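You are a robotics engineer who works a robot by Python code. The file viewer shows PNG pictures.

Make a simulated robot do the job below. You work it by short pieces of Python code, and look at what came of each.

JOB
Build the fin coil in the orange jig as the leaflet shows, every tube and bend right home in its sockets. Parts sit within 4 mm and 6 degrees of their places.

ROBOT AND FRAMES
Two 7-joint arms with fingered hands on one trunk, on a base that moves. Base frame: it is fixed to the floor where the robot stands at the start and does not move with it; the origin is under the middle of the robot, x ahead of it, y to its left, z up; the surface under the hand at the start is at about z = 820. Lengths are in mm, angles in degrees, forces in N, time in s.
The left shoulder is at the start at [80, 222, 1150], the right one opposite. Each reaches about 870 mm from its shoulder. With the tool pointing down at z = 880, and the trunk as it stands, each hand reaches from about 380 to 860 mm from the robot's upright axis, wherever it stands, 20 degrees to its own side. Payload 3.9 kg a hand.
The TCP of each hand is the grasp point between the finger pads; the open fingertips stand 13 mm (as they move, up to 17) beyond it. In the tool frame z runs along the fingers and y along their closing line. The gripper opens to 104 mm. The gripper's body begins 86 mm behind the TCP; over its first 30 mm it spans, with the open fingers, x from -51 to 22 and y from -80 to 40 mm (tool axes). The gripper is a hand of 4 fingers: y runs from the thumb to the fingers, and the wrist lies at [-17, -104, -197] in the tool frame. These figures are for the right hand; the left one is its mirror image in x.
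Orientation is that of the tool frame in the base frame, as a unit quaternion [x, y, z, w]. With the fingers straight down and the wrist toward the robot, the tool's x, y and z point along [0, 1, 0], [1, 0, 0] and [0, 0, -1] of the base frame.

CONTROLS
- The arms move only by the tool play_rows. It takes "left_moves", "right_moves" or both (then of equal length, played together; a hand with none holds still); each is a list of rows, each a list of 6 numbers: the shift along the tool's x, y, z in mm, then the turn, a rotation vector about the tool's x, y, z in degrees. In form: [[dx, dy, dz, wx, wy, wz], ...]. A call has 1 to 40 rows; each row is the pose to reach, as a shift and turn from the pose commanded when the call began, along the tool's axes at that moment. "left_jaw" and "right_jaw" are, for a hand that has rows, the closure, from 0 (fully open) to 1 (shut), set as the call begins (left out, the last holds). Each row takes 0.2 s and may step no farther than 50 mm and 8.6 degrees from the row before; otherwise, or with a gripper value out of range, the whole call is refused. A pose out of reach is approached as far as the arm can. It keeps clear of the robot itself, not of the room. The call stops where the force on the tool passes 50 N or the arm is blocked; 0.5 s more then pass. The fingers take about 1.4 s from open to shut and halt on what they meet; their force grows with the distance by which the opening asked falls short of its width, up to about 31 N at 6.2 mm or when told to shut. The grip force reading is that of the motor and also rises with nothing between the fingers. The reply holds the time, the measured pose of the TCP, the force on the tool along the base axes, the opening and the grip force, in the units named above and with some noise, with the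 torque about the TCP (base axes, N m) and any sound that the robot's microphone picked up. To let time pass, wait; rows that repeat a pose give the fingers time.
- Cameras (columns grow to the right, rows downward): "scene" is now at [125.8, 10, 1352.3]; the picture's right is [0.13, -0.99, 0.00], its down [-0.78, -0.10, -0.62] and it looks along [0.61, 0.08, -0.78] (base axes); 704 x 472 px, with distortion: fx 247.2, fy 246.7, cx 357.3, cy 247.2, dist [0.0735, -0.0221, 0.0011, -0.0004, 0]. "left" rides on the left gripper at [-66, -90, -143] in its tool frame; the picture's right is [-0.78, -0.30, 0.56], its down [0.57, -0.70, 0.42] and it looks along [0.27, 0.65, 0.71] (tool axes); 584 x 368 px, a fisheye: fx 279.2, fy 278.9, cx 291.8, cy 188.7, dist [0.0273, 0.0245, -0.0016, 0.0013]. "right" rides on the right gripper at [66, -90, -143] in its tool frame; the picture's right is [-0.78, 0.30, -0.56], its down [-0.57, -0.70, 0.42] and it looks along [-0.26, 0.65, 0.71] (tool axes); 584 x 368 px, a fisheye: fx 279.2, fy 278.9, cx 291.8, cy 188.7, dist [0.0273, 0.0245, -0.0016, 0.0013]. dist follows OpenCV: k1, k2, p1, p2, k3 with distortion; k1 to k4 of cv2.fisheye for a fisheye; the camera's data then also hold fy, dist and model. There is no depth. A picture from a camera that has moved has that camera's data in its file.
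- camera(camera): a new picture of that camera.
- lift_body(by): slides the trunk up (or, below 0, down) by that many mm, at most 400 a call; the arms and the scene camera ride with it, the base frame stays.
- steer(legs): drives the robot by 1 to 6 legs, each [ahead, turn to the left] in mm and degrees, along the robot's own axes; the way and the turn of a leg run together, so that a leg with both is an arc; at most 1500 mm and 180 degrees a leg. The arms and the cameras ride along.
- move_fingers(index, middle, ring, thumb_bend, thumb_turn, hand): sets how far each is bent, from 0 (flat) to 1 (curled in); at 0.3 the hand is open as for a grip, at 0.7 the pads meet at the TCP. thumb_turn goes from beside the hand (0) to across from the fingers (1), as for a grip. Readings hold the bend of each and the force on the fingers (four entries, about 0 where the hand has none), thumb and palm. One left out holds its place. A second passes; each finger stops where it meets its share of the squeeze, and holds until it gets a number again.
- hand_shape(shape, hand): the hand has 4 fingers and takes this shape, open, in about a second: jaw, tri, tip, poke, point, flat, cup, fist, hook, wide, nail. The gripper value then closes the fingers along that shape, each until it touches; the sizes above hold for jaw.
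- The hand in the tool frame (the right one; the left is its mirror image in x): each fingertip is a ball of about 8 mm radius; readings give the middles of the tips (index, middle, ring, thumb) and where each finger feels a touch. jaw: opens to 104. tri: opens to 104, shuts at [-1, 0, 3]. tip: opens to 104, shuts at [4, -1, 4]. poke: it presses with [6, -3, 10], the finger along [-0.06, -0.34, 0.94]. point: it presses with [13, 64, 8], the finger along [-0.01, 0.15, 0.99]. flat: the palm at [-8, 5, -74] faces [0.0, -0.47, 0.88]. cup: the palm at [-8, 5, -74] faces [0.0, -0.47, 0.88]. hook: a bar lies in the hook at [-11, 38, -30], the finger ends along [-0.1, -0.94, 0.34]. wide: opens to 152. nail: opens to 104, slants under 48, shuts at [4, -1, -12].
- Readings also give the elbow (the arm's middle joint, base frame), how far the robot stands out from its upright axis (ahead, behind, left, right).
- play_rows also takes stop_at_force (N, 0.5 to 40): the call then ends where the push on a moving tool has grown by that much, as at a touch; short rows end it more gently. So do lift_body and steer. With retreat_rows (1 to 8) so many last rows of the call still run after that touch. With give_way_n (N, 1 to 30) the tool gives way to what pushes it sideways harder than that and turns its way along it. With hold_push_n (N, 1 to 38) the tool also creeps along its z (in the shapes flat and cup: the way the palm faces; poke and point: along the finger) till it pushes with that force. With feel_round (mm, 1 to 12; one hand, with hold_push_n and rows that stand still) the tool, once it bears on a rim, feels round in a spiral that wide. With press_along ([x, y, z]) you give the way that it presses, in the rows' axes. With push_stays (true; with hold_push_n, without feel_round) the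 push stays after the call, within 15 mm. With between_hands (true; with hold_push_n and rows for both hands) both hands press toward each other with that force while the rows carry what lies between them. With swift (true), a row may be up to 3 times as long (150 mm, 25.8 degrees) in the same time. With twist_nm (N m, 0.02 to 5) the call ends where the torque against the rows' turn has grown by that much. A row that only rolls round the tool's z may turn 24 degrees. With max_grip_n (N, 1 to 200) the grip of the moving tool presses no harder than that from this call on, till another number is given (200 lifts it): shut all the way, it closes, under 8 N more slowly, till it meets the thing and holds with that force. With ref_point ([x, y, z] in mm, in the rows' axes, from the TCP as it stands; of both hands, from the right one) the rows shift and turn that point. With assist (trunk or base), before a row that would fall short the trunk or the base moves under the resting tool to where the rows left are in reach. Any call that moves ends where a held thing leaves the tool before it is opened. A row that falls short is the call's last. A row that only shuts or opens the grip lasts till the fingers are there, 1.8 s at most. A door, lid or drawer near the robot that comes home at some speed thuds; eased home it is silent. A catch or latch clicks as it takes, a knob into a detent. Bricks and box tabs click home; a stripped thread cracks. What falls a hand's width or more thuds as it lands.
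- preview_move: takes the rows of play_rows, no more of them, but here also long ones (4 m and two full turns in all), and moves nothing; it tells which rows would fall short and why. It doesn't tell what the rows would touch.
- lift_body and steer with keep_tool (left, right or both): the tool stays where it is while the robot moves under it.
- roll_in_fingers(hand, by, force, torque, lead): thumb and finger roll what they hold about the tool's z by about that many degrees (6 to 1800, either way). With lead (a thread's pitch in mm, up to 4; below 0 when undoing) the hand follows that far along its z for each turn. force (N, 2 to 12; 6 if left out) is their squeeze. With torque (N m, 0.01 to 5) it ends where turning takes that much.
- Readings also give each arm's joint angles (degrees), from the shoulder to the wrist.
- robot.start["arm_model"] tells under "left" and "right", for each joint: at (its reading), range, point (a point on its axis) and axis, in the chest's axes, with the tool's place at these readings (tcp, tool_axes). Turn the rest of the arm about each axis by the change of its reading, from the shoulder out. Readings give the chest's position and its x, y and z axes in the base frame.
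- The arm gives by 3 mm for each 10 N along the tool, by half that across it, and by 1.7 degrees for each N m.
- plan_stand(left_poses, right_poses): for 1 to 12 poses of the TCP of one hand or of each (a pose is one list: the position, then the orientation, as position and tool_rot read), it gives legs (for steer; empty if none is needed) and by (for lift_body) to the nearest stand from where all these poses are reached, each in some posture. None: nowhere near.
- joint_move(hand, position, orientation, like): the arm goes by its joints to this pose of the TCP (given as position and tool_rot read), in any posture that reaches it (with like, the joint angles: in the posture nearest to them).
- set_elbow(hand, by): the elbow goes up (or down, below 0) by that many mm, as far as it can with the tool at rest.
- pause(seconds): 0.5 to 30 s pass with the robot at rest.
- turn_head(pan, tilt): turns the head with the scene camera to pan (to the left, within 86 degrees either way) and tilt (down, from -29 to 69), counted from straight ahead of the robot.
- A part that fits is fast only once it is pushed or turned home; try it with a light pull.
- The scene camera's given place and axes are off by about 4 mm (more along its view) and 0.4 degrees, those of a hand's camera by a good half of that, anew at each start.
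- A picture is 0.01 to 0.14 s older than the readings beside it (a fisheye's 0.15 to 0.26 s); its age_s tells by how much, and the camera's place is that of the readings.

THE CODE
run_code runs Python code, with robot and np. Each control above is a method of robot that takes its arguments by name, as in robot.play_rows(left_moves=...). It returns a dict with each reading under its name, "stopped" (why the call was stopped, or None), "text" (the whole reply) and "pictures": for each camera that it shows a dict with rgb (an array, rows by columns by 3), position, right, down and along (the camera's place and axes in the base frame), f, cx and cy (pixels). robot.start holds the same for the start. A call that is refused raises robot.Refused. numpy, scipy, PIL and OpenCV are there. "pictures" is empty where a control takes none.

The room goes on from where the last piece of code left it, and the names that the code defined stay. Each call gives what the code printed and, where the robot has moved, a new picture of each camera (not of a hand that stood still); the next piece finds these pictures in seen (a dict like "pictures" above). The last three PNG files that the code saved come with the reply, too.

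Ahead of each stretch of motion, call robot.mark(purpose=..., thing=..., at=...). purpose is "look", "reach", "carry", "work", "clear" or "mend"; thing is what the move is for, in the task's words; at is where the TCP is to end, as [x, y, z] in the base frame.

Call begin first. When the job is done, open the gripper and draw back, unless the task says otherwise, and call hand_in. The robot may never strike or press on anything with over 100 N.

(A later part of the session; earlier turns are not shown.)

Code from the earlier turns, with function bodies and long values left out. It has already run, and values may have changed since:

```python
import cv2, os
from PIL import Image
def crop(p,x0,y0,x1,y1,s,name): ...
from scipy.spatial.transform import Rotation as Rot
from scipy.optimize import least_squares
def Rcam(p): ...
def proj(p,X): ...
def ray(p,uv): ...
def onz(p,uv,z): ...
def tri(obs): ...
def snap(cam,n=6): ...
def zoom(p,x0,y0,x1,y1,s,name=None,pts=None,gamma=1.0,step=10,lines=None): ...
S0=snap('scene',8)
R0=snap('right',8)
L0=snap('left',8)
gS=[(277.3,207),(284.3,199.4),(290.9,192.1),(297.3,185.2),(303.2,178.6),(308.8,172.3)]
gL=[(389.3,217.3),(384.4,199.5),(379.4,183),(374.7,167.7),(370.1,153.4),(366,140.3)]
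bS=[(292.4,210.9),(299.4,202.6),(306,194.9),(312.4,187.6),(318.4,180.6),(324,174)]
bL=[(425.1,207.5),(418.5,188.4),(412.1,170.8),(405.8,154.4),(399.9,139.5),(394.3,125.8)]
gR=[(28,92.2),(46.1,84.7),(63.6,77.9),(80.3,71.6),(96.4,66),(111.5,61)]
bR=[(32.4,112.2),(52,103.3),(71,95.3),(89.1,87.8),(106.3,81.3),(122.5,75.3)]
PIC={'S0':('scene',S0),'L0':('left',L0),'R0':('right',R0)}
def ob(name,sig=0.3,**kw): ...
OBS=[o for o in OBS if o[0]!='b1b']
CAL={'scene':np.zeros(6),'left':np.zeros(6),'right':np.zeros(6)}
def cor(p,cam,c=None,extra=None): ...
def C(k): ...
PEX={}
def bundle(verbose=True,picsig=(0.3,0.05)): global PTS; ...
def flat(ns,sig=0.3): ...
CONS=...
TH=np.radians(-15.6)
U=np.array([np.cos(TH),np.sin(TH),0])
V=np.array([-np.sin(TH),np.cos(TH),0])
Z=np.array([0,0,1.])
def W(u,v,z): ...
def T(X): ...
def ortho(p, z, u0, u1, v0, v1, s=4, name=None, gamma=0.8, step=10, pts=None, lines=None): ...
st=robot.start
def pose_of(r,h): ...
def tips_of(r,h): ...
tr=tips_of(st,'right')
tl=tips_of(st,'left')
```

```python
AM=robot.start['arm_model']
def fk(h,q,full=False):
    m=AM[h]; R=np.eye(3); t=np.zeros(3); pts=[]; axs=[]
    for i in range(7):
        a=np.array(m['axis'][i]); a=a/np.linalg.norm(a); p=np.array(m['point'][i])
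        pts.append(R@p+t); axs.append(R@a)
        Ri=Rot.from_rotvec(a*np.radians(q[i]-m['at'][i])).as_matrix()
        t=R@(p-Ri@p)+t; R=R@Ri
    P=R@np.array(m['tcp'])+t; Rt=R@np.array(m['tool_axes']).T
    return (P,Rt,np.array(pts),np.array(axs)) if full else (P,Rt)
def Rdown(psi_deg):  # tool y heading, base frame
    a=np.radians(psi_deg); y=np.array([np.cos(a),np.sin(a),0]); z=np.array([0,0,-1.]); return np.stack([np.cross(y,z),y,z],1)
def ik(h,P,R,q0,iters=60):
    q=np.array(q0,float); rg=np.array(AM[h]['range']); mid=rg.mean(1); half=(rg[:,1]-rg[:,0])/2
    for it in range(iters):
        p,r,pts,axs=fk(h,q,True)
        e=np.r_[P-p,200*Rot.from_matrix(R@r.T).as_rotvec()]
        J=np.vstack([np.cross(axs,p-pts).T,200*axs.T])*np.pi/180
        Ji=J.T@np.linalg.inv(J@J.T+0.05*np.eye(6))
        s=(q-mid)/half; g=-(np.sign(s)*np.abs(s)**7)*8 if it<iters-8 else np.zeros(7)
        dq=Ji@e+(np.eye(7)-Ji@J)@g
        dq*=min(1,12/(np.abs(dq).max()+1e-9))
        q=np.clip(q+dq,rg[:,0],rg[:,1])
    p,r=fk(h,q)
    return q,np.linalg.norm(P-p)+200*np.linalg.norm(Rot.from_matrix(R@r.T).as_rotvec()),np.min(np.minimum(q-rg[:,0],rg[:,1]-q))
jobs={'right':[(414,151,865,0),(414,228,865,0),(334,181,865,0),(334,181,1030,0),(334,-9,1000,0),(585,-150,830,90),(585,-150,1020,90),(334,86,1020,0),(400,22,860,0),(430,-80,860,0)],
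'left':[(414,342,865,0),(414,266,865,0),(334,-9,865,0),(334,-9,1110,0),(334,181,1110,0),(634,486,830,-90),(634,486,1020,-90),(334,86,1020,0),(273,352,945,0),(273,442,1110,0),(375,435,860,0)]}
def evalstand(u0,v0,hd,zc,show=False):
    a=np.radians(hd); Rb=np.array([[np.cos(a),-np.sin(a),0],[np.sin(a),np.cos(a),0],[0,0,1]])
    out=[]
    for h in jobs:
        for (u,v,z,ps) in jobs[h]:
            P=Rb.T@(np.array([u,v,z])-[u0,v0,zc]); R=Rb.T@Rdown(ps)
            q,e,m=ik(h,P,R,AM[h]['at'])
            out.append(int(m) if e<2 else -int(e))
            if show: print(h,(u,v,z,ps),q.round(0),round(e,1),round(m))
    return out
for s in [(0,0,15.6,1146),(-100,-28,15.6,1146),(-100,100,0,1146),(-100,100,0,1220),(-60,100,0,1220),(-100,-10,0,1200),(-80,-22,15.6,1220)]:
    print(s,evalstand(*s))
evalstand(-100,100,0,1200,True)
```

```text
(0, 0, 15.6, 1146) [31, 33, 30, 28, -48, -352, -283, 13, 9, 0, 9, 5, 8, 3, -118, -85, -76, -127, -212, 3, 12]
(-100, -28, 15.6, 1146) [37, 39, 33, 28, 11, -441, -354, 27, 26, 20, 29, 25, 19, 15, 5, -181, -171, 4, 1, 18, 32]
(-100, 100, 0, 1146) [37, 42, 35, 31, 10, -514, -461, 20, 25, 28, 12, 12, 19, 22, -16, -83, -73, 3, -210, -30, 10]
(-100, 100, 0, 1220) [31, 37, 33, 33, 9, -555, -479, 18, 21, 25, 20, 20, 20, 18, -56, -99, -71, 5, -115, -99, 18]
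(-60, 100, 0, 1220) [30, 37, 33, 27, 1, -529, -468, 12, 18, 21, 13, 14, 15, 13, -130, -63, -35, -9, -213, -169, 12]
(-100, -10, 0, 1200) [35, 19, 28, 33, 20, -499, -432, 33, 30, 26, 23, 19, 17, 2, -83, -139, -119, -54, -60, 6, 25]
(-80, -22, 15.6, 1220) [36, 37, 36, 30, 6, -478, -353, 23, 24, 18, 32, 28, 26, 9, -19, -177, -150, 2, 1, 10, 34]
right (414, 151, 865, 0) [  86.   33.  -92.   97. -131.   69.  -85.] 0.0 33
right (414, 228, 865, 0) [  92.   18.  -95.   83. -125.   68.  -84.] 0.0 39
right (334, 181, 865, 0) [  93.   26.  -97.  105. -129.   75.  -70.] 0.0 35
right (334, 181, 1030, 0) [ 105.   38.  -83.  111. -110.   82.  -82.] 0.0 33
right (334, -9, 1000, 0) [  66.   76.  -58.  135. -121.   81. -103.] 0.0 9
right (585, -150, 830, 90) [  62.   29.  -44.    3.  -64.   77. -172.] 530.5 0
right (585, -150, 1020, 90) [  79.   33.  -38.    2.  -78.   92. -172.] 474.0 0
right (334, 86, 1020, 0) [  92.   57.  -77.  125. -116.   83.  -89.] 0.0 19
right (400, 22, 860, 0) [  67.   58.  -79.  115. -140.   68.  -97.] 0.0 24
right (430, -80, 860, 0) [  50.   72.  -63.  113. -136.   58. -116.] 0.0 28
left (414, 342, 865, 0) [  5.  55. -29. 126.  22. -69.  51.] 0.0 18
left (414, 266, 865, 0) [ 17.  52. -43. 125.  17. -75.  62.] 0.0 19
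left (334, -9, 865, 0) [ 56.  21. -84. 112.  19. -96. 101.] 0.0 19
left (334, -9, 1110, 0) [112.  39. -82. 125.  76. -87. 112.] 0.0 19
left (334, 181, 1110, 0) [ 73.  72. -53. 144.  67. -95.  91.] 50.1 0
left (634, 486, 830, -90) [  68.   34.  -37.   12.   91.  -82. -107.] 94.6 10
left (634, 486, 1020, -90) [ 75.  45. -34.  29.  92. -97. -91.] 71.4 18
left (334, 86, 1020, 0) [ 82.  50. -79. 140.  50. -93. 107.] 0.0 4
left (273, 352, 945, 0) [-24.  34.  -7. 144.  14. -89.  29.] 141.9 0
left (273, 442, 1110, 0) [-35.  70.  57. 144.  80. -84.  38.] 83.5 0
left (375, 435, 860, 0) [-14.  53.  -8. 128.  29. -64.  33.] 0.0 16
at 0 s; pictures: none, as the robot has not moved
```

```python
import time
def rodr(a,th):
    K=np.zeros(a.shape[:-1]+(3,3)); K[...,0,1]=-a[...,2];K[...,0,2]=a[...,1];K[...,1,0]=a[...,2];K[...,1,2]=-a[...,0];K[...,2,0]=-a[...,1];K[...,2,1]=a[...,0]
    return np.eye(3)+np.sin(th)[:,None,None]*K+(1-np.cos(th))[:,None,None]*(K@K)
def fkb(h,q):
    m=AM[h];N=len(q);R=np.tile(np.eye(3),(N,1,1));t=np.zeros((N,3));pts=[];axs=[]
    for i in range(7):
        a=np.array(m['axis'][i]);a=a/np.linalg.norm(a);p=np.array(m['point'][i])
        pts.append(R@p+t);axs.append(R@a)
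        Ri=rodr(a,np.radians(q[:,i]-m['at'][i]))
        t=np.einsum('nij,nj->ni',R,p-Ri@p)+t;R=R@Ri
    return R@np.array(m['tcp'])+t,R@np.array(m['tool_axes']).T,np.stack(pts,1),np.stack(axs,1)
def ikb(h,P,R,q0,iters=50):
    N=len(P);q=np.tile(np.array(q0,float),(N,1)) if np.ndim(q0)==1 else q0.copy();rg=np.array(AM[h]['range']);mid=rg.mean(1);half=(rg[:,1]-rg[:,0])/2
    for it in range(iters):
        p,r,pts,axs=fkb(h,q)
        e=np.c_[P-p,200*Rot.from_matrix(R@r.transpose(0,2,1)).as_rotvec()]
        J=np.concatenate([np.cross(axs,p[:,None]-pts),200*axs],2).transpose(0,2,1)*np.pi/180
        s=(q-mid)/half
        w=1/(1+20*np.abs(s)**12)
        Jw=J*w[:,None,:]
        Ji=Jw.transpose(0,2,1)@np.linalg.inv(Jw@J.transpose(0,2,1)+0.02*np.eye(6))
        g=-(np.sign(s)*np.abs(s)**7)*8 if it<iters-8 else np.zeros_like(s)
        dq=np.einsum('nij,nj->ni',Ji,e)+g-np.einsum('nij,nj->ni',Ji,np.einsum('nij,nj->ni',J,g))
        dq*=np.minimum(1,12/(np.abs(dq).max(1)+1e-9))[:,None]
        q=np.clip(q+dq,rg[:,0],rg[:,1])
    p,r,pts,axs=fkb(h,q)
    err=np.linalg.norm(P-p,axis=1)+200*np.linalg.norm(Rot.from_matrix(R@r.transpose(0,2,1)).as_rotvec(),axis=1)
    return q,err,np.minimum(q-rg[:,0],rg[:,1]-q).min(1),pts
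SEED={'left':[40,45,-50,100,50,-80,50],'right':[72,50,-60,107,-120,80,-100],'right2':[60,45,-50,100,60,-80,50]}
def margins(stands,hs,poses):
    h=hs.rstrip('2'); stands=np.array(stands,float); out=[]
    a=np.radians(stands[:,2]); Rb=Rot.from_rotvec(np.c_[0*a,0*a,a]).as_matrix()
    for (u,v,z,ps) in poses:
        P=np.einsum('nji,nj->ni',Rb,np.array([u,v,z])-stands[:,[0,1,3]]); R=Rb.transpose(0,2,1)@Rdown(ps)
        q,e,m,pts=ikb(h,P,R,SEED[hs]); out.append(np.where(e<2,m,-e))
    return np.array(out).T
import itertools
G=np.array(list(itertools.product([-200,-150,-100,-50,-10],[0,60,120,180,240,300],[-30,-15,0,15,30],[1090,1146,1220,1300])),float)
t0=time.time()
PH={'A_r':('right2',[(414,151,865,0),(414,228,865,0),(334,181,865,0),(334,181,1000,0),(334,48,865,0)]),
'A_l':('left',[(414,342,865,0),(414,266,865,0),(334,-9,865,0),(334,-9,1000,0),(334,124,1000,0)]),
'B':('left',[(634,486,830,-90),(618,417,900,-90),(334,86,1000,0),(334,86,880,0)]),
'C':('right2',[(585,-150,830,90),(585,-150,950,90),(334,86,1000,0),(334,86,900,0)]),
'D':('left',[(273,352,945,0),(273,442,945,0),(273,352,1060,0),(334,-9,1110,0),(334,181,1110,0),(334,181,990,0)]),
'E_r':('right2',[(400,22,860,0),(430,-80,860,0),(334,10,1020,0),(334,86,1020,0)]),
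'E_l':('left',[(375,435,860,0),(334,162,1020,0)])}
MG={k:margins(G,*v) for k,v in PH.items()}
print(time.time()-t0)
for ks in [['A_r','A_l'],['B'],['C'],['B','C'],['A_r','A_l','B','C'],['D'],['D','E_r','E_l']]:
    m=np.min([MG[k].min(1) for k in ks],0); o=np.argsort(-m)[:8]
    print(ks); 
    for i in o: print('   ',G[i],m[i].round(0))
```

```text
22.24353575706482
['A_r', 'A_l']
    [-200.  120.    0. 1300.] 28.0
    [-200.    0.   15. 1300.] 28.0
    [-200.    0.   15. 1220.] 27.0
    [-200.  240.  -15. 1300.] 26.0
    [-200.  300.  -15. 1146.] 24.0
    [-200.   60.   15. 1300.] 24.0
    [-200.  240.  -15. 1220.] 23.0
    [-200.  300.  -15. 1220.] 23.0
['B']
    [ -50.  300.    0. 1090.] 30.0
    [ -10.  300.    0. 1090.] 30.0
    [ -50.  300.    0. 1146.] 28.0
    [ -10.  300.    0. 1146.] 27.0
    [-100.  300.  -15. 1090.] 27.0
    [-100.  300.  -15. 1146.] 26.0
    [ -10.  300.    0. 1220.] 23.0
    [ -50.  300.  -15. 1220.] 22.0
['C']
    [ -50.    0.  -15. 1090.] 18.0
    [ -50.    0.  -15. 1146.] 18.0
    [ -50.    0.    0. 1300.] 15.0
    [-100.    0.    0. 1090.] 15.0
    [ -10.    0.  -15. 1220.] 14.0
    [-100.    0.    0. 1146.] 14.0
    [ -10.    0.  -15. 1090.] 13.0
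    [ -50.   60.   15. 1300.] 12.0
['B', 'C']
    [ -10.  180.    0. 1220.] -15.0
    [ -50.  240.    0. 1220.] -18.0
    [ -10.   60.  -15. 1220.] -18.0
    [ -50.  180.  -15. 1090.] -19.0
    [ -10.  120.  -15. 1300.] -22.0
    [ -50.  180.  -15. 1146.] -23.0
    [ -10.  120.    0. 1220.] -25.0
    [ -10.  180.    0. 1300.] -25.0
['A_r', 'A_l', 'B', 'C']
    [ -50.  240.    0. 1220.] -18.0
    [ -10.  120.  -15. 1300.] -22.0
    [ -10.  180.    0. 1300.] -25.0
    [ -10.  240.  -15. 1220.] -28.0
    [ -10.  240.    0. 1300.] -29.0
    [ -50.  180.    0. 1220.] -30.0
    [ -10.  180.  -15. 1300.] -37.0
    [ -10.   60.  -15. 1300.] -39.0
['D']
    [-200.    0.   30. 1300.] 29.0
    [-200.    0.   30. 1146.] 28.0
    [-200.    0.   30. 1220.] 27.0
    [-200.    0.   30. 1090.] 27.0
    [-200.   60.   30. 1146.] 25.0
    [-200.   60.   30. 1220.] 24.0
    [-200.   60.   30. 1090.] 24.0
    [-200.   60.   30. 1300.] 21.0
['D', 'E_r', 'E_l']
    [-200.    0.   15. 1300.] 15.0
    [-200.   60.   15. 1300.] 11.0
    [-200.    0.   15. 1090.] 10.0
    [-200.    0.   15. 1220.] 9.0
    [-200.    0.    0. 1300.] 9.0
    [-200.  120.   15. 1300.] 9.0
    [-200.  300.    0. 1300.] 8.0
    [-200.    0.   15. 1146.] 8.0
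at 0 s; pictures: none, as the robot has not moved
```

```python
zoom(L0,468,195,584,280,11,'a.png',gamma=0.6)
zoom(S0,278,230,382,295,12,'b.png',gamma=0.6)
zoom(R0,0,200,95,312,10,'c.png',gamma=0.6)
```

```text
at 0 s; pictures: a.png, b.png, c.png
```

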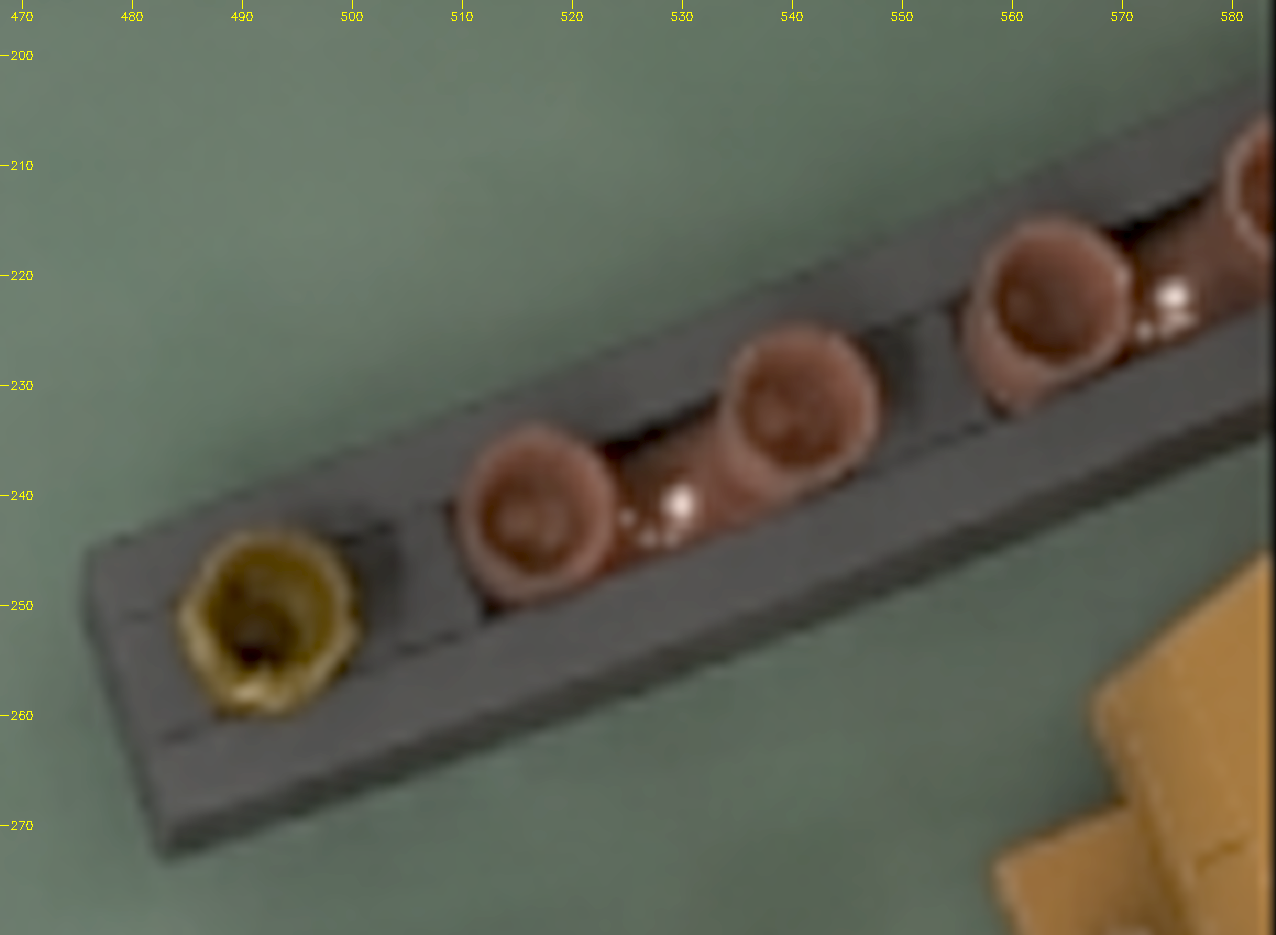

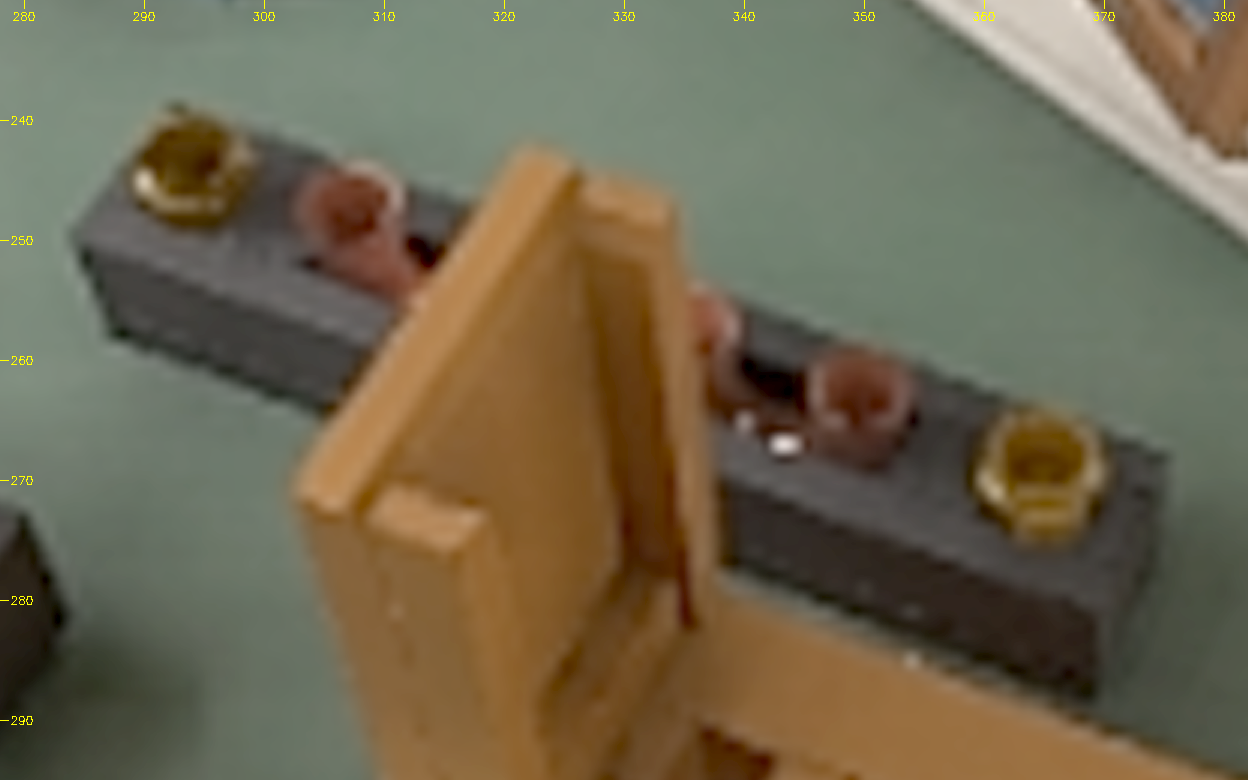

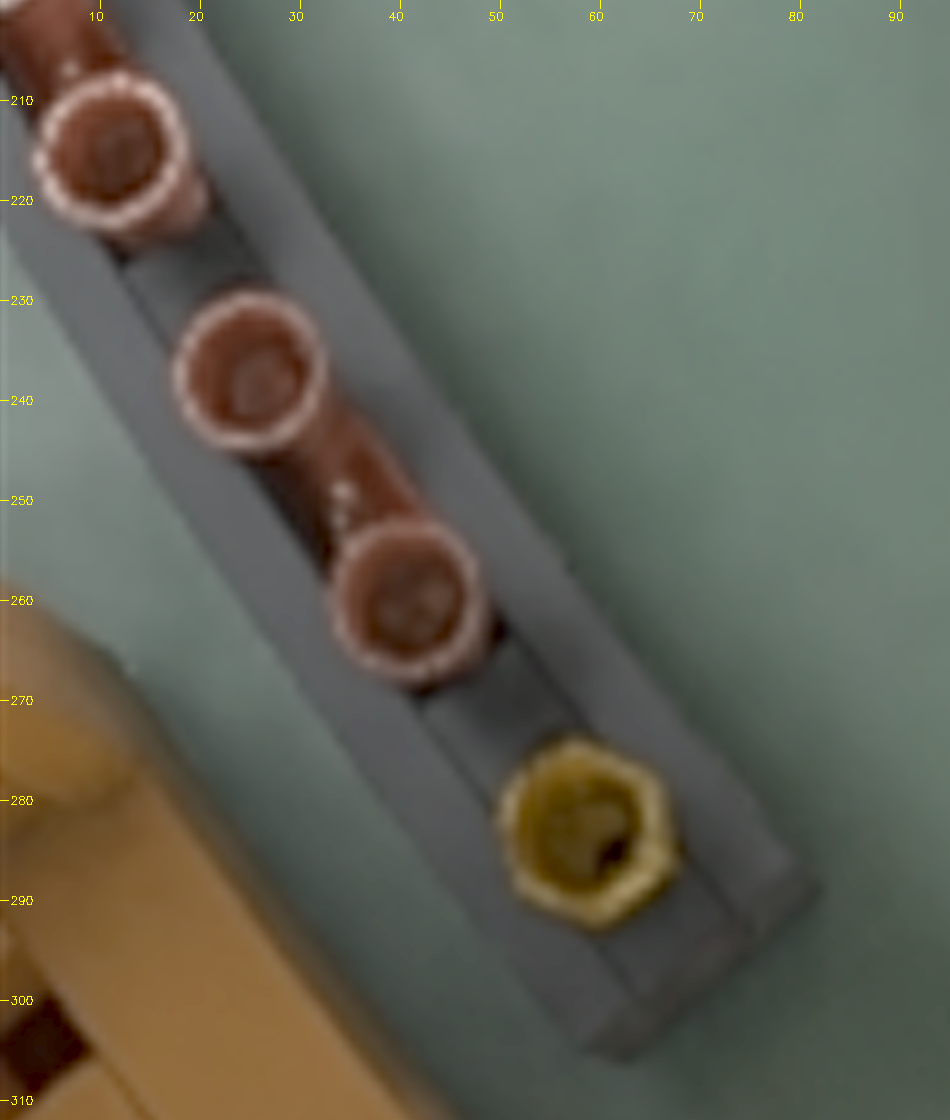

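```python
ob('rkNL',0.5,S0=(284,249.8),L0=(482.7,269.8))
ob('rkFR',0.5,S0=(375.3,267.7),R0=(79,286))
ob('rkNR',0.5,S0=(369.5,280),R0=(58.5,304))
ob('rkNLb',0.6,S0=(287.3,258),L0=(483.3,273))
ob('rkNRb',0.6,S0=(369,288.3),R0=(62.5,306.3))
bundle()
for n in ['rkNL','rkFR','rkNR','rkNLb','rkNRb','stubL','stubR','b1a','b1b','b2a','b2b','p1FL','p1NR']: print(n,T(PTS[n]))
for z in (975,978,981):
    print(z,T(onz(C('S0'),[(302.7,270.3),(321.7,242),(326.5,243.7),(307.3,272.5),(310,270),(318.3,272.7),(334.3,246.7),(472.7,294.5),(466.3,335.8),(455,288.3),(447.3,324.5),(464,291.5),(457.5,328)],z)))
print(T(onz(C('S0'),[(336.2,290.7),(342.6,293.3),(340.3,299.7),(333.7,297.3),(385,309.8),(410.7,320.2),(408.3,327.5),(382.5,317.2),(420.3,324.2),(428.7,327.3),(426.5,335),(418.7,331.7)],856.3)))
```

```text
cost 16.18921072368188 n 263
scene [-0.06  3.21  2.9  -0.16  0.08  0.1 ]
left [-0.03 -0.43 -0.62 -0.16  0.02 -0.07]
right [ 0.13 -0.71 -0.41 -0.09  0.01  0.04]
L0 rms 0.13 ex [-0.   -0.02 -0.01 -0.01  0.   -0.01] []
R0 rms 0.15 ex [ 0.01 -0.03 -0.01 -0.01  0.    0.  ] []
S0 rms 0.19 ex [-0.    0.04  0.02 -0.    0.    0.  ] [('bNL', array([-0.8,  0.1]))]
rkNL [396.15 362.83 852.22]
rkFR [432.5  131.66 857.45]
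rkNR [395.3  131.53 858.36]
rkNLb [395.69 360.56 819.53]
rkNRb [394.14 131.18 822.11]
stubL [414.45 342.19 867.09]
stubR [413.84 150.66 867.03]
b1a [414.57 304.   870.7 ]
b1b [414.32 265.63 870.72]
b2a [413.8  227.82 870.63]
b2b [413.6  188.82 870.71]
p1FL [342.22 152.06 856.32]
p1NR [325.45  96.31 856.34]
975 [[301.16 227.37 975.  ]
 [372.19 227.47 975.  ]
 [372.06 216.91 975.  ]
 [300.32 217.51 975.  ]
 [306.75 215.78 975.  ]
 [307.52 199.45 975.  ]
 [371.33 199.71 975.  ]
 [371.17 -54.88 975.  ]
 [297.9  -54.44 975.  ]
 [371.3  -26.82 975.  ]
 [303.7  -26.23 975.  ]
 [371.15 -41.26 975.  ]
 [304.47 -41.03 975.  ]]
978 [[299.69 225.89 978.  ]
 [370.14 225.99 978.  ]
 [370.02 215.51 978.  ]
 [298.85 216.11 978.  ]
 [305.23 214.39 978.  ]
 [305.99 198.2  978.  ]
 [369.29 198.45 978.  ]
 [369.14 -54.09 978.  ]
 [296.45 -53.66 978.  ]
 [369.27 -26.26 978.  ]
 [302.2  -25.67 978.  ]
 [369.11 -40.58 978.  ]
 [302.97 -40.35 978.  ]]
981 [[298.21 224.41 981.  ]
 [368.1  224.51 981.  ]
 [367.97 214.11 981.  ]
 [297.38 214.71 981.  ]
 [303.71 213.01 981.  ]
 [304.46 196.94 981.  ]
 [367.25 197.19 981.  ]
 [367.1  -53.3  981.  ]
 [295.   -52.87 981.  ]
 [367.23 -25.69 981.  ]
 [300.71 -25.11 981.  ]
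 [367.07 -39.9  981.  ]
 [301.47 -39.67 981.  ]]
[[342.07 189.97 856.3 ]
 [341.85 174.19 856.3 ]
 [326.08 172.22 856.3 ]
 [325.59 187.88 856.3 ]
 [342.31  75.95 856.3 ]
 [342.    20.75 856.3 ]
 [325.55  21.2  856.3 ]
 [325.07  75.44 856.3 ]
 [341.7    0.97 856.3 ]
 [342.26 -15.77 856.3 ]
 [325.52 -15.19 856.3 ]
 [325.69   0.24 856.3 ]]
at 0 s; pictures: none, as the robot has not moved
```

```python
def standT(back):
    p=T([-back,0,0]); return p[0],p[1]
for back in (120,160,200):
  for zc in (1146,1200):
    s=[[*standT(back),15.6,zc]]
    print(back,zc,margins(s,'right',[(414,189,865,30),(414,189,1000,30),(334,105,865,30),(334,105,1000,30),(414,151,865,0),(334,181,865,0),(334,181,1000,0)]).round(),
      margins(s,'left',[(414,342,865,0),(414,304,865,0),(334,-9,865,0),(334,-9,1000,0),(334,67,1000,0),(334,67,865,0)]).round())
G2=np.array(list(itertools.product([-150,-100,-50,-10],[-250,-180,-120,-60,0,60],[0,15,30,45,60],[1146,1220])),float)
for hs in ('right','right2'):
    m=margins(G2,hs,PH['C'][1]); o=np.argsort(-m.min(1))[:6]
    for i in o: print(hs,G2[i],m[i].round())
```

```text
120 1146 [[45. 47. 28. 27. 42. 37. 33.]] [[33. 30. 22. 15.  8. 16.]]
120 1200 [[41. 50. 31. 26. 43. 41. 34.]] [[37. 35. 28. 16. 10. 22.]]
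160 1146 [[48. 45. 36. 35. 45. 39. 33.]] [[42. 40. 28. 21. 15. 22.]]
160 1200 [[45. 48. 34. 34. 44. 43. 35.]] [[47. 44. 33. 23. 17. 28.]]
200 1146 [[45. 38. 41. 43. 47. 42. 34.]] [[53. 50. 33. 29. 23. 30.]]
200 1200 [[47. 41. 37. 42. 46. 42. 36.]] [[58. 55. 37. 30. 25. 35.]]
right [ -10. -250.   30. 1146.] [-229. -197.   30.   32.]
right [ -10. -250.   45. 1146.] [-229. -196.   28.   30.]
right [ -10. -250.   15. 1146.] [-249. -216.   28.   21.]
right [ -10. -250.   60. 1220.] [   4. -250.   27.   28.]
right [ -10. -250.   45. 1220.] [-253. -216.   30.   31.]
right [ -50. -250.   45. 1146.] [-254. -219.   28.   30.]
right2 [-100. -120.    0. 1146.] [40. 35. 32. 30.]
right2 [ -50. -120.    0. 1146.] [46. 38. 31. 29.]
right2 [-150. -180.   15. 1146.] [39. 36. 31. 29.]
right2 [-100. -180.   15. 1146.] [48. 39. 31. 29.]
right2 [-150. -120.   15. 1146.] [41. 34. 30. 29.]
right2 [-150. -250.   30. 1146.] [49. 40. 30. 28.]
at 0 s; pictures: none, as the robot has not moved
```

```python
from scipy.spatial.transform import Slerp
LAST=dict(robot.start)
def upd(r):
    for k,v in r.items():
        if k not in('pictures',): LAST[k]=v
    return r
def cur(h): return pose_of(LAST,h)
def RT(psi,lean=0,pitch=0):
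    # psi: heading of tool y from +u; lean about tool y; pitch about tool x
    return Rdown(psi+np.degrees(TH))@Rot.from_euler('y',lean,degrees=True).as_matrix()@Rot.from_euler('x',pitch,degrees=True).as_matrix()
def ypr(R):
    Rr=Rdown(np.degrees(TH)).T@R; a=Rot.from_matrix(Rr).as_euler('ZYX',degrees=True); return np.array([-a[0],a[1],a[2]])
def show(r=None,hs=('left','right')):
    r=LAST if r is None else r
    print('t',r['t'],'stopped',r.get('stopped'))
    for h in hs:
        p,R=pose_of(r,h)
        print(h,'T',T(p).round(1),'ypr',ypr(R).round(1),'F(T)',T(r[h+'_contact_force']).round(1),'M',T(r[h+'_ft_torque']),'w',r[h+'_width'],'grip',r[h+'_finger_force'],r[h+'_shape'])
        print('   tips',r[h+'_fingertips'],'ff',r[h+'_finger forces'],'bend',r[h+'_bend']); print('   q',r[h+'_joint angles'],'elbow',T(r[h+'_elbow']).round())
    ex=[l for l in r['text'].split('\n') if not any(l.startswith(k) for k in ('t:','left_position','left_tool','left_contact','left_ft','left_width','left_finger','left_shape','left_bend','left_joint','left_elbow','right_position','right_tool','right_contact','right_ft','right_width','right_finger','right_shape','right_bend','right_joint','right_elbow','trunk','stands','chest','head','robot x'))]
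    print('   ',ex)
def base():
    c=LAST['chest position']; ax=np.array(LAST['chest axes'][0]); return T(c).round(1),round(np.degrees(np.arctan2(ax[1],ax[0])-TH),2)
robot.mark(purpose='reach',thing='lower bends in the rack',at=[353,367,1153])
r=upd(robot.steer(legs=[[-160,0]])); show(); print(base())
r=upd(robot.hand_shape(shape='tri',hand='left'))
r=upd(robot.hand_shape(shape='tri',hand='right')); show()
```

```text
t 1.6 stopped None
left T [ 245.   448.5 1151.4] ypr [15.6  0.   0.3] F(T) [ 0.4 -0.8 -0.8] M [0.   0.03 0.02] w 103.5 grip 0.0 jaw
   tips [[-11.7, 58.7, 2.7], [11.3, 59.7, 2.9], [34.9, 60.2, -0.5], [0.1, -59.8, 0.3]] ff [0.0, 0.0, 0.1, 0.0, 0.1, 0.0] bend [0.3, 0.3, 0.3, 0.3, 0.98]
   q [28.5, 74.4, 11.5, 120.0, 74.4, -100.5, 33.3] elbow [-116.  480. 1105.]
right T [ 387.9  -20.8 1135.1] ypr [15.6  0.1  0.2] F(T) [-0.   0.1 -0.3] M [0.01 0.03 0.  ] w 103.5 grip 0.0 jaw
   tips [[11.8, 58.6, 3.5], [-11.0, 60.6, 3.5], [-34.6, 58.9, -0.1], [-0.4, -60.4, 0.4]] ff [0.0, 0.1, 0.0, 0.1, 0.1, 0.0] bend [0.3, 0.3, 0.3, 0.3, 0.98]
   q [72.1, 63.8, -32.4, 107.5, -110.6, 99.7, -130.0] elbow [ 245. -368. 1181.]
    []
(array([-152.3,  -42.6, 1146.6]), np.float64(15.59))
t 3.4 stopped None
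left T [ 241.7  447.8 1154.6] ypr [15.6  0.   0. ] F(T) [ 0.3 -0.  -0.2] M [-0.01 -0.03  0.03] w 103.5 grip 0.1 tri
   tips [[-11.7, 58.7, 2.7], [11.3, 59.7, 2.9], [29.4, -6.6, -54.4], [0.1, -59.8, 0.3]] ff [0.0, 0.1, 0.1, 0.0, 0.0, 0.1] bend [0.3, 0.3, 0.95, 0.3, 0.98]
   q [28.5, 74.4, 11.6, 120.0, 74.4, -100.5, 33.3] elbow [-114.  480. 1108.]
right T [ 385.2  -20.7 1137.9] ypr [15.7 -0.1 -0.1] F(T) [0.1 0.8 0.2] M [ 0.01 -0.03  0.01] w 104.0 grip 0.0 tri
   tips [[11.8, 58.6, 3.5], [-11.0, 60.6, 3.5], [-29.8, -6.5, -47.8], [-0.4, -60.4, 0.4]] ff [0.0, 0.1, 0.1, 0.0, 0.0, 0.0] bend [0.3, 0.3, 0.91, 0.3, 0.98]
   q [72.2, 63.8, -32.4, 107.5, -110.6, 99.7, -130.0] elbow [ 245. -368. 1181.]
    []
at 3 s; pictures: scene, right, left
```

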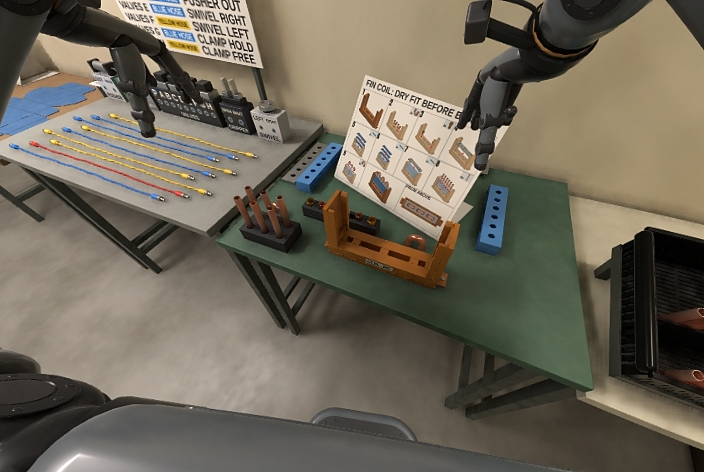

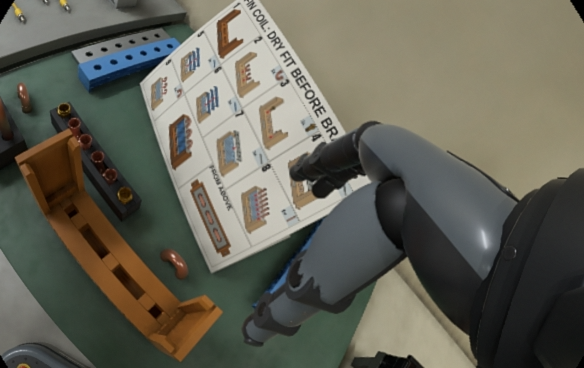

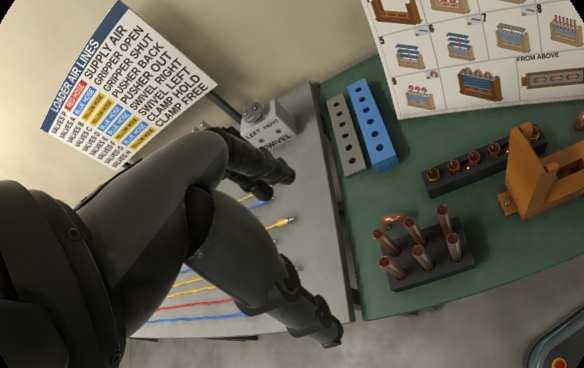

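```python
def take(tag,cams=('scene','left','right'),n=6):
    for c in cams: PIC[c[0].upper()+str(tag)]=(c,snap(c,n))
take(1)
zoom(PIC['R1'][1],0,60,330,368,4,'a.png',gamma=0.7,step=20)
zoom(PIC['S1'][1],400,140,704,420,4,'b.png',gamma=0.7,step=20)
zoom(PIC['L1'][1],320,60,584,320,5,'c.png',gamma=0.7,step=20)
```

```text
at 3 s; pictures: a.png, b.png, c.png
```

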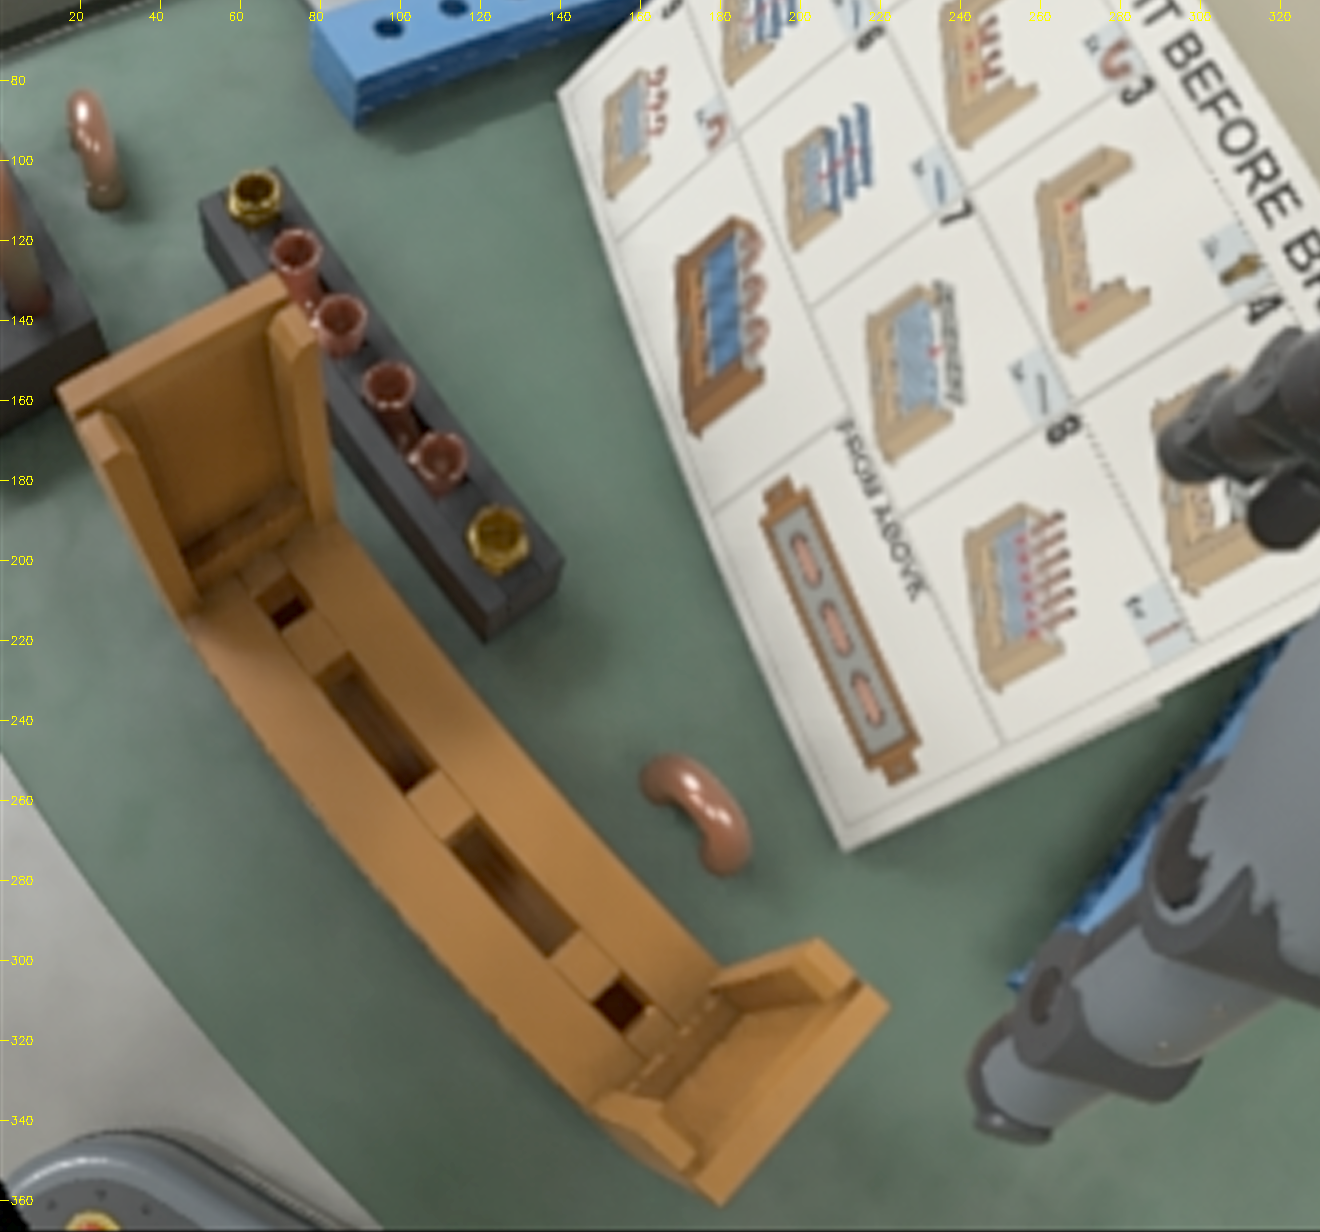

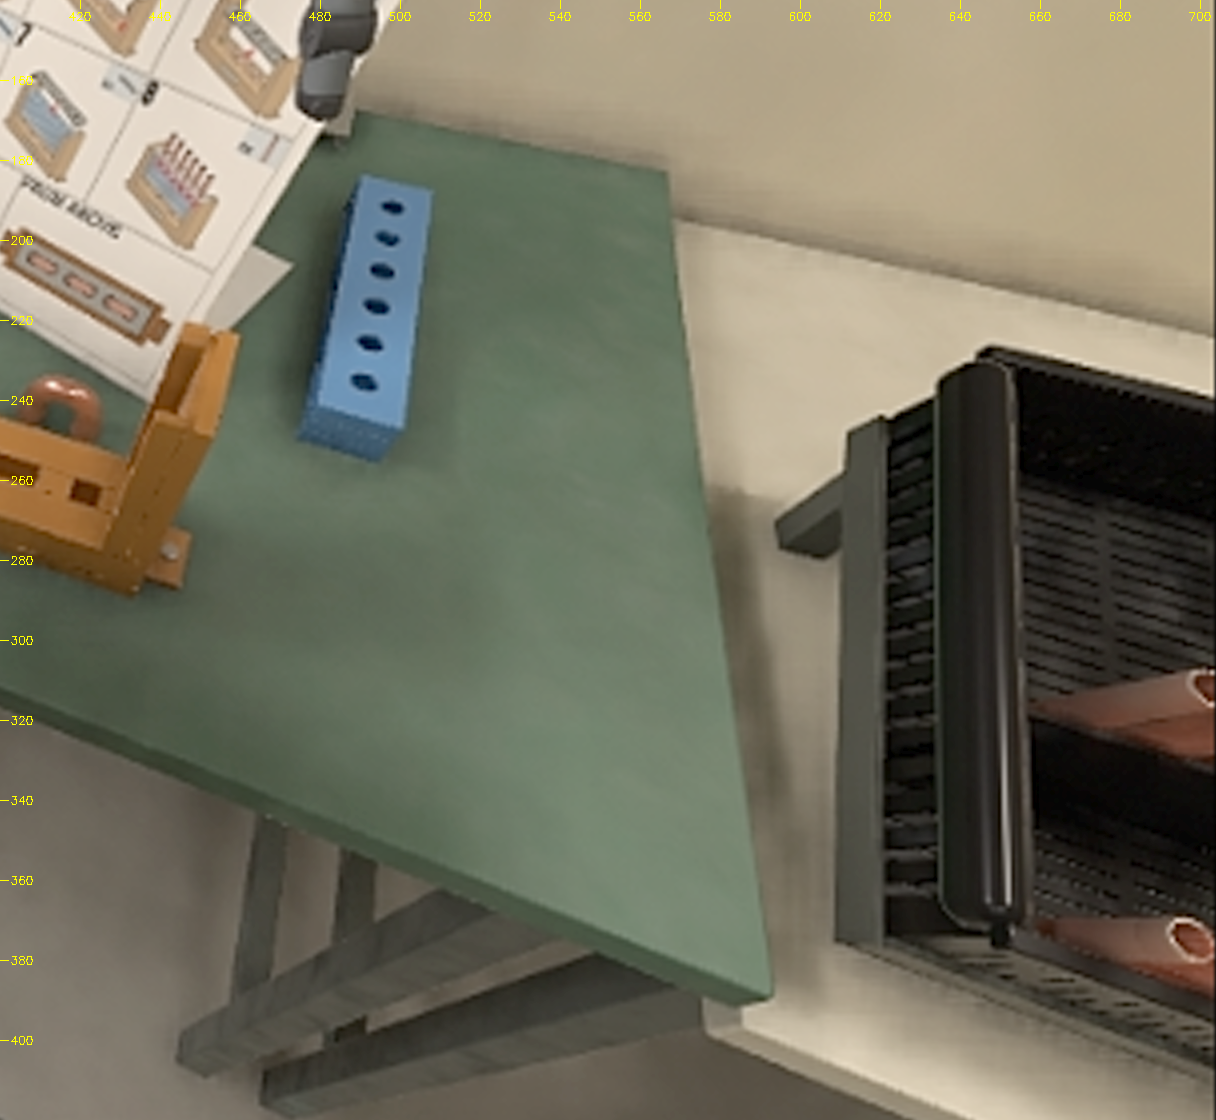

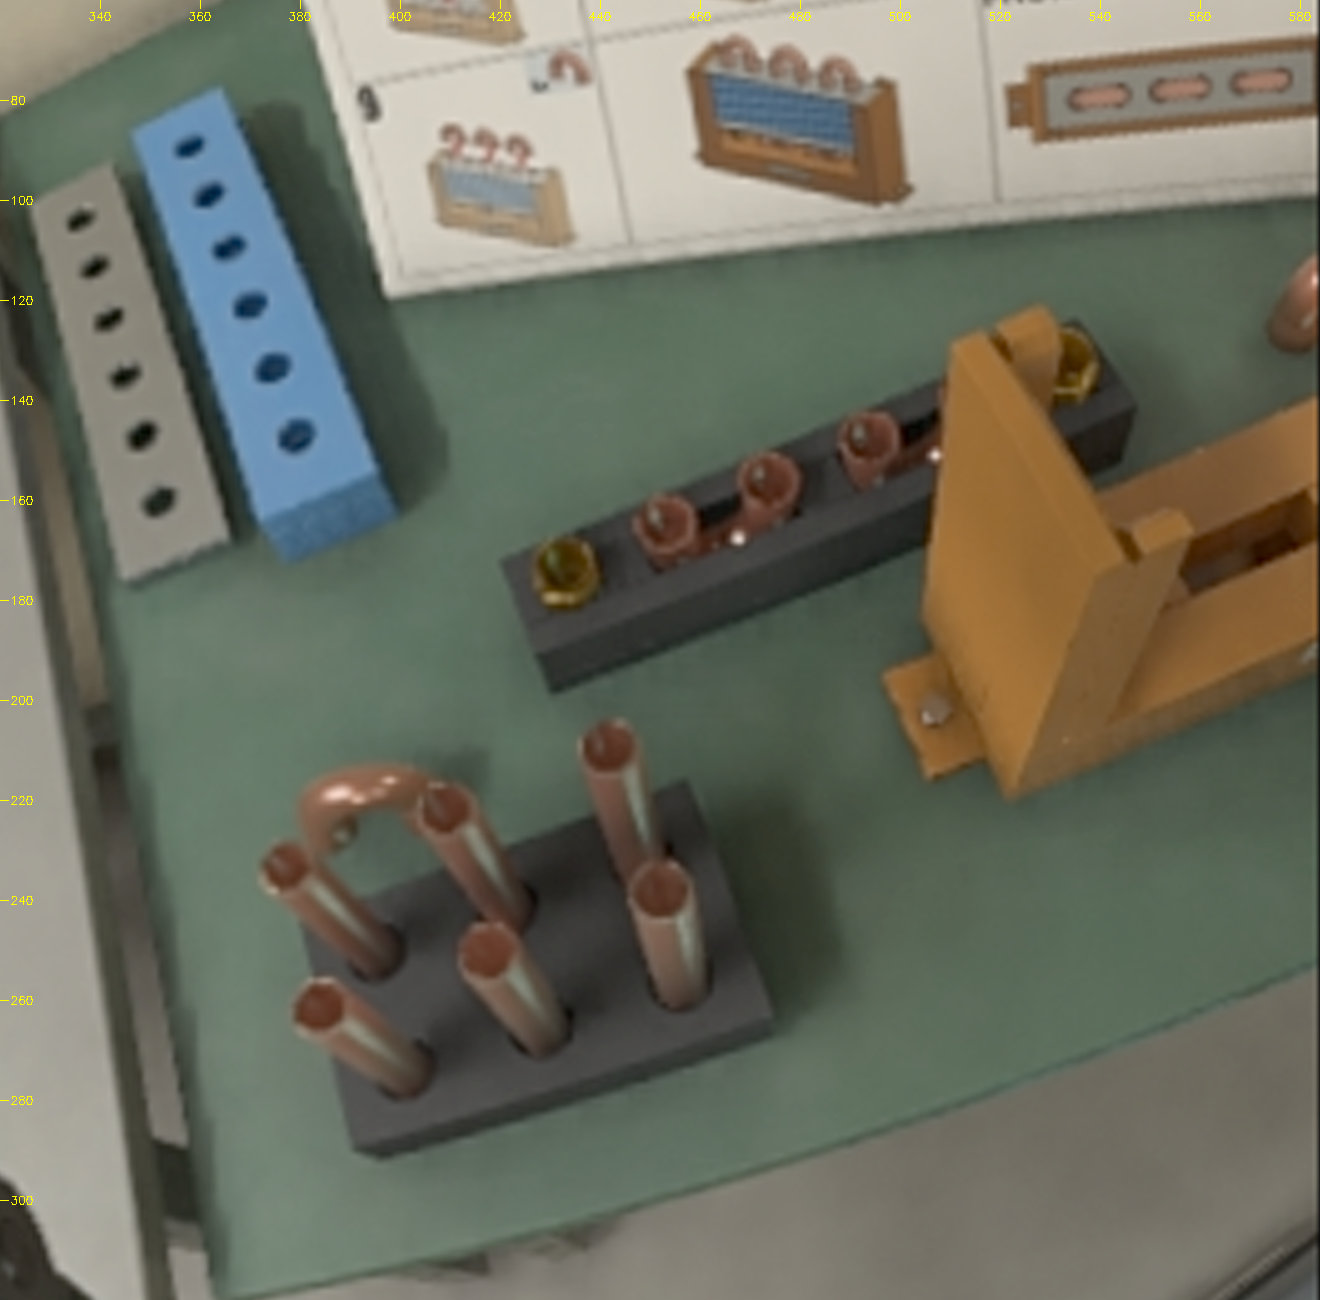

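```python
a=np.hstack([ortho(C(k),835,250,560,-220,60,1.7,step=50) for k in ('S0','S1','R1')]); Image.fromarray(a).save('a.png')
zoom(PIC['S1'][1],450,140,520,210,12,'b.png',gamma=0.7)
a=np.hstack([ortho(C(k),820,400,900,-300,560,0.9,step=100) for k in ('R0','R1')]);b=np.hstack([ortho(C(k),820,400,900,-300,560,0.9,step=100) for k in ('L0','L1')]); Image.fromarray(np.vstack([a,b])).save('c.png')
print(T(onz(C('S1'),[(485,176),(489,168)],820)))
```

```text
[[ 803.05 -116.44  820.  ]
 [ 855.84 -123.85  820.  ]]
at 3 s; pictures: a.png, b.png, c.png
```

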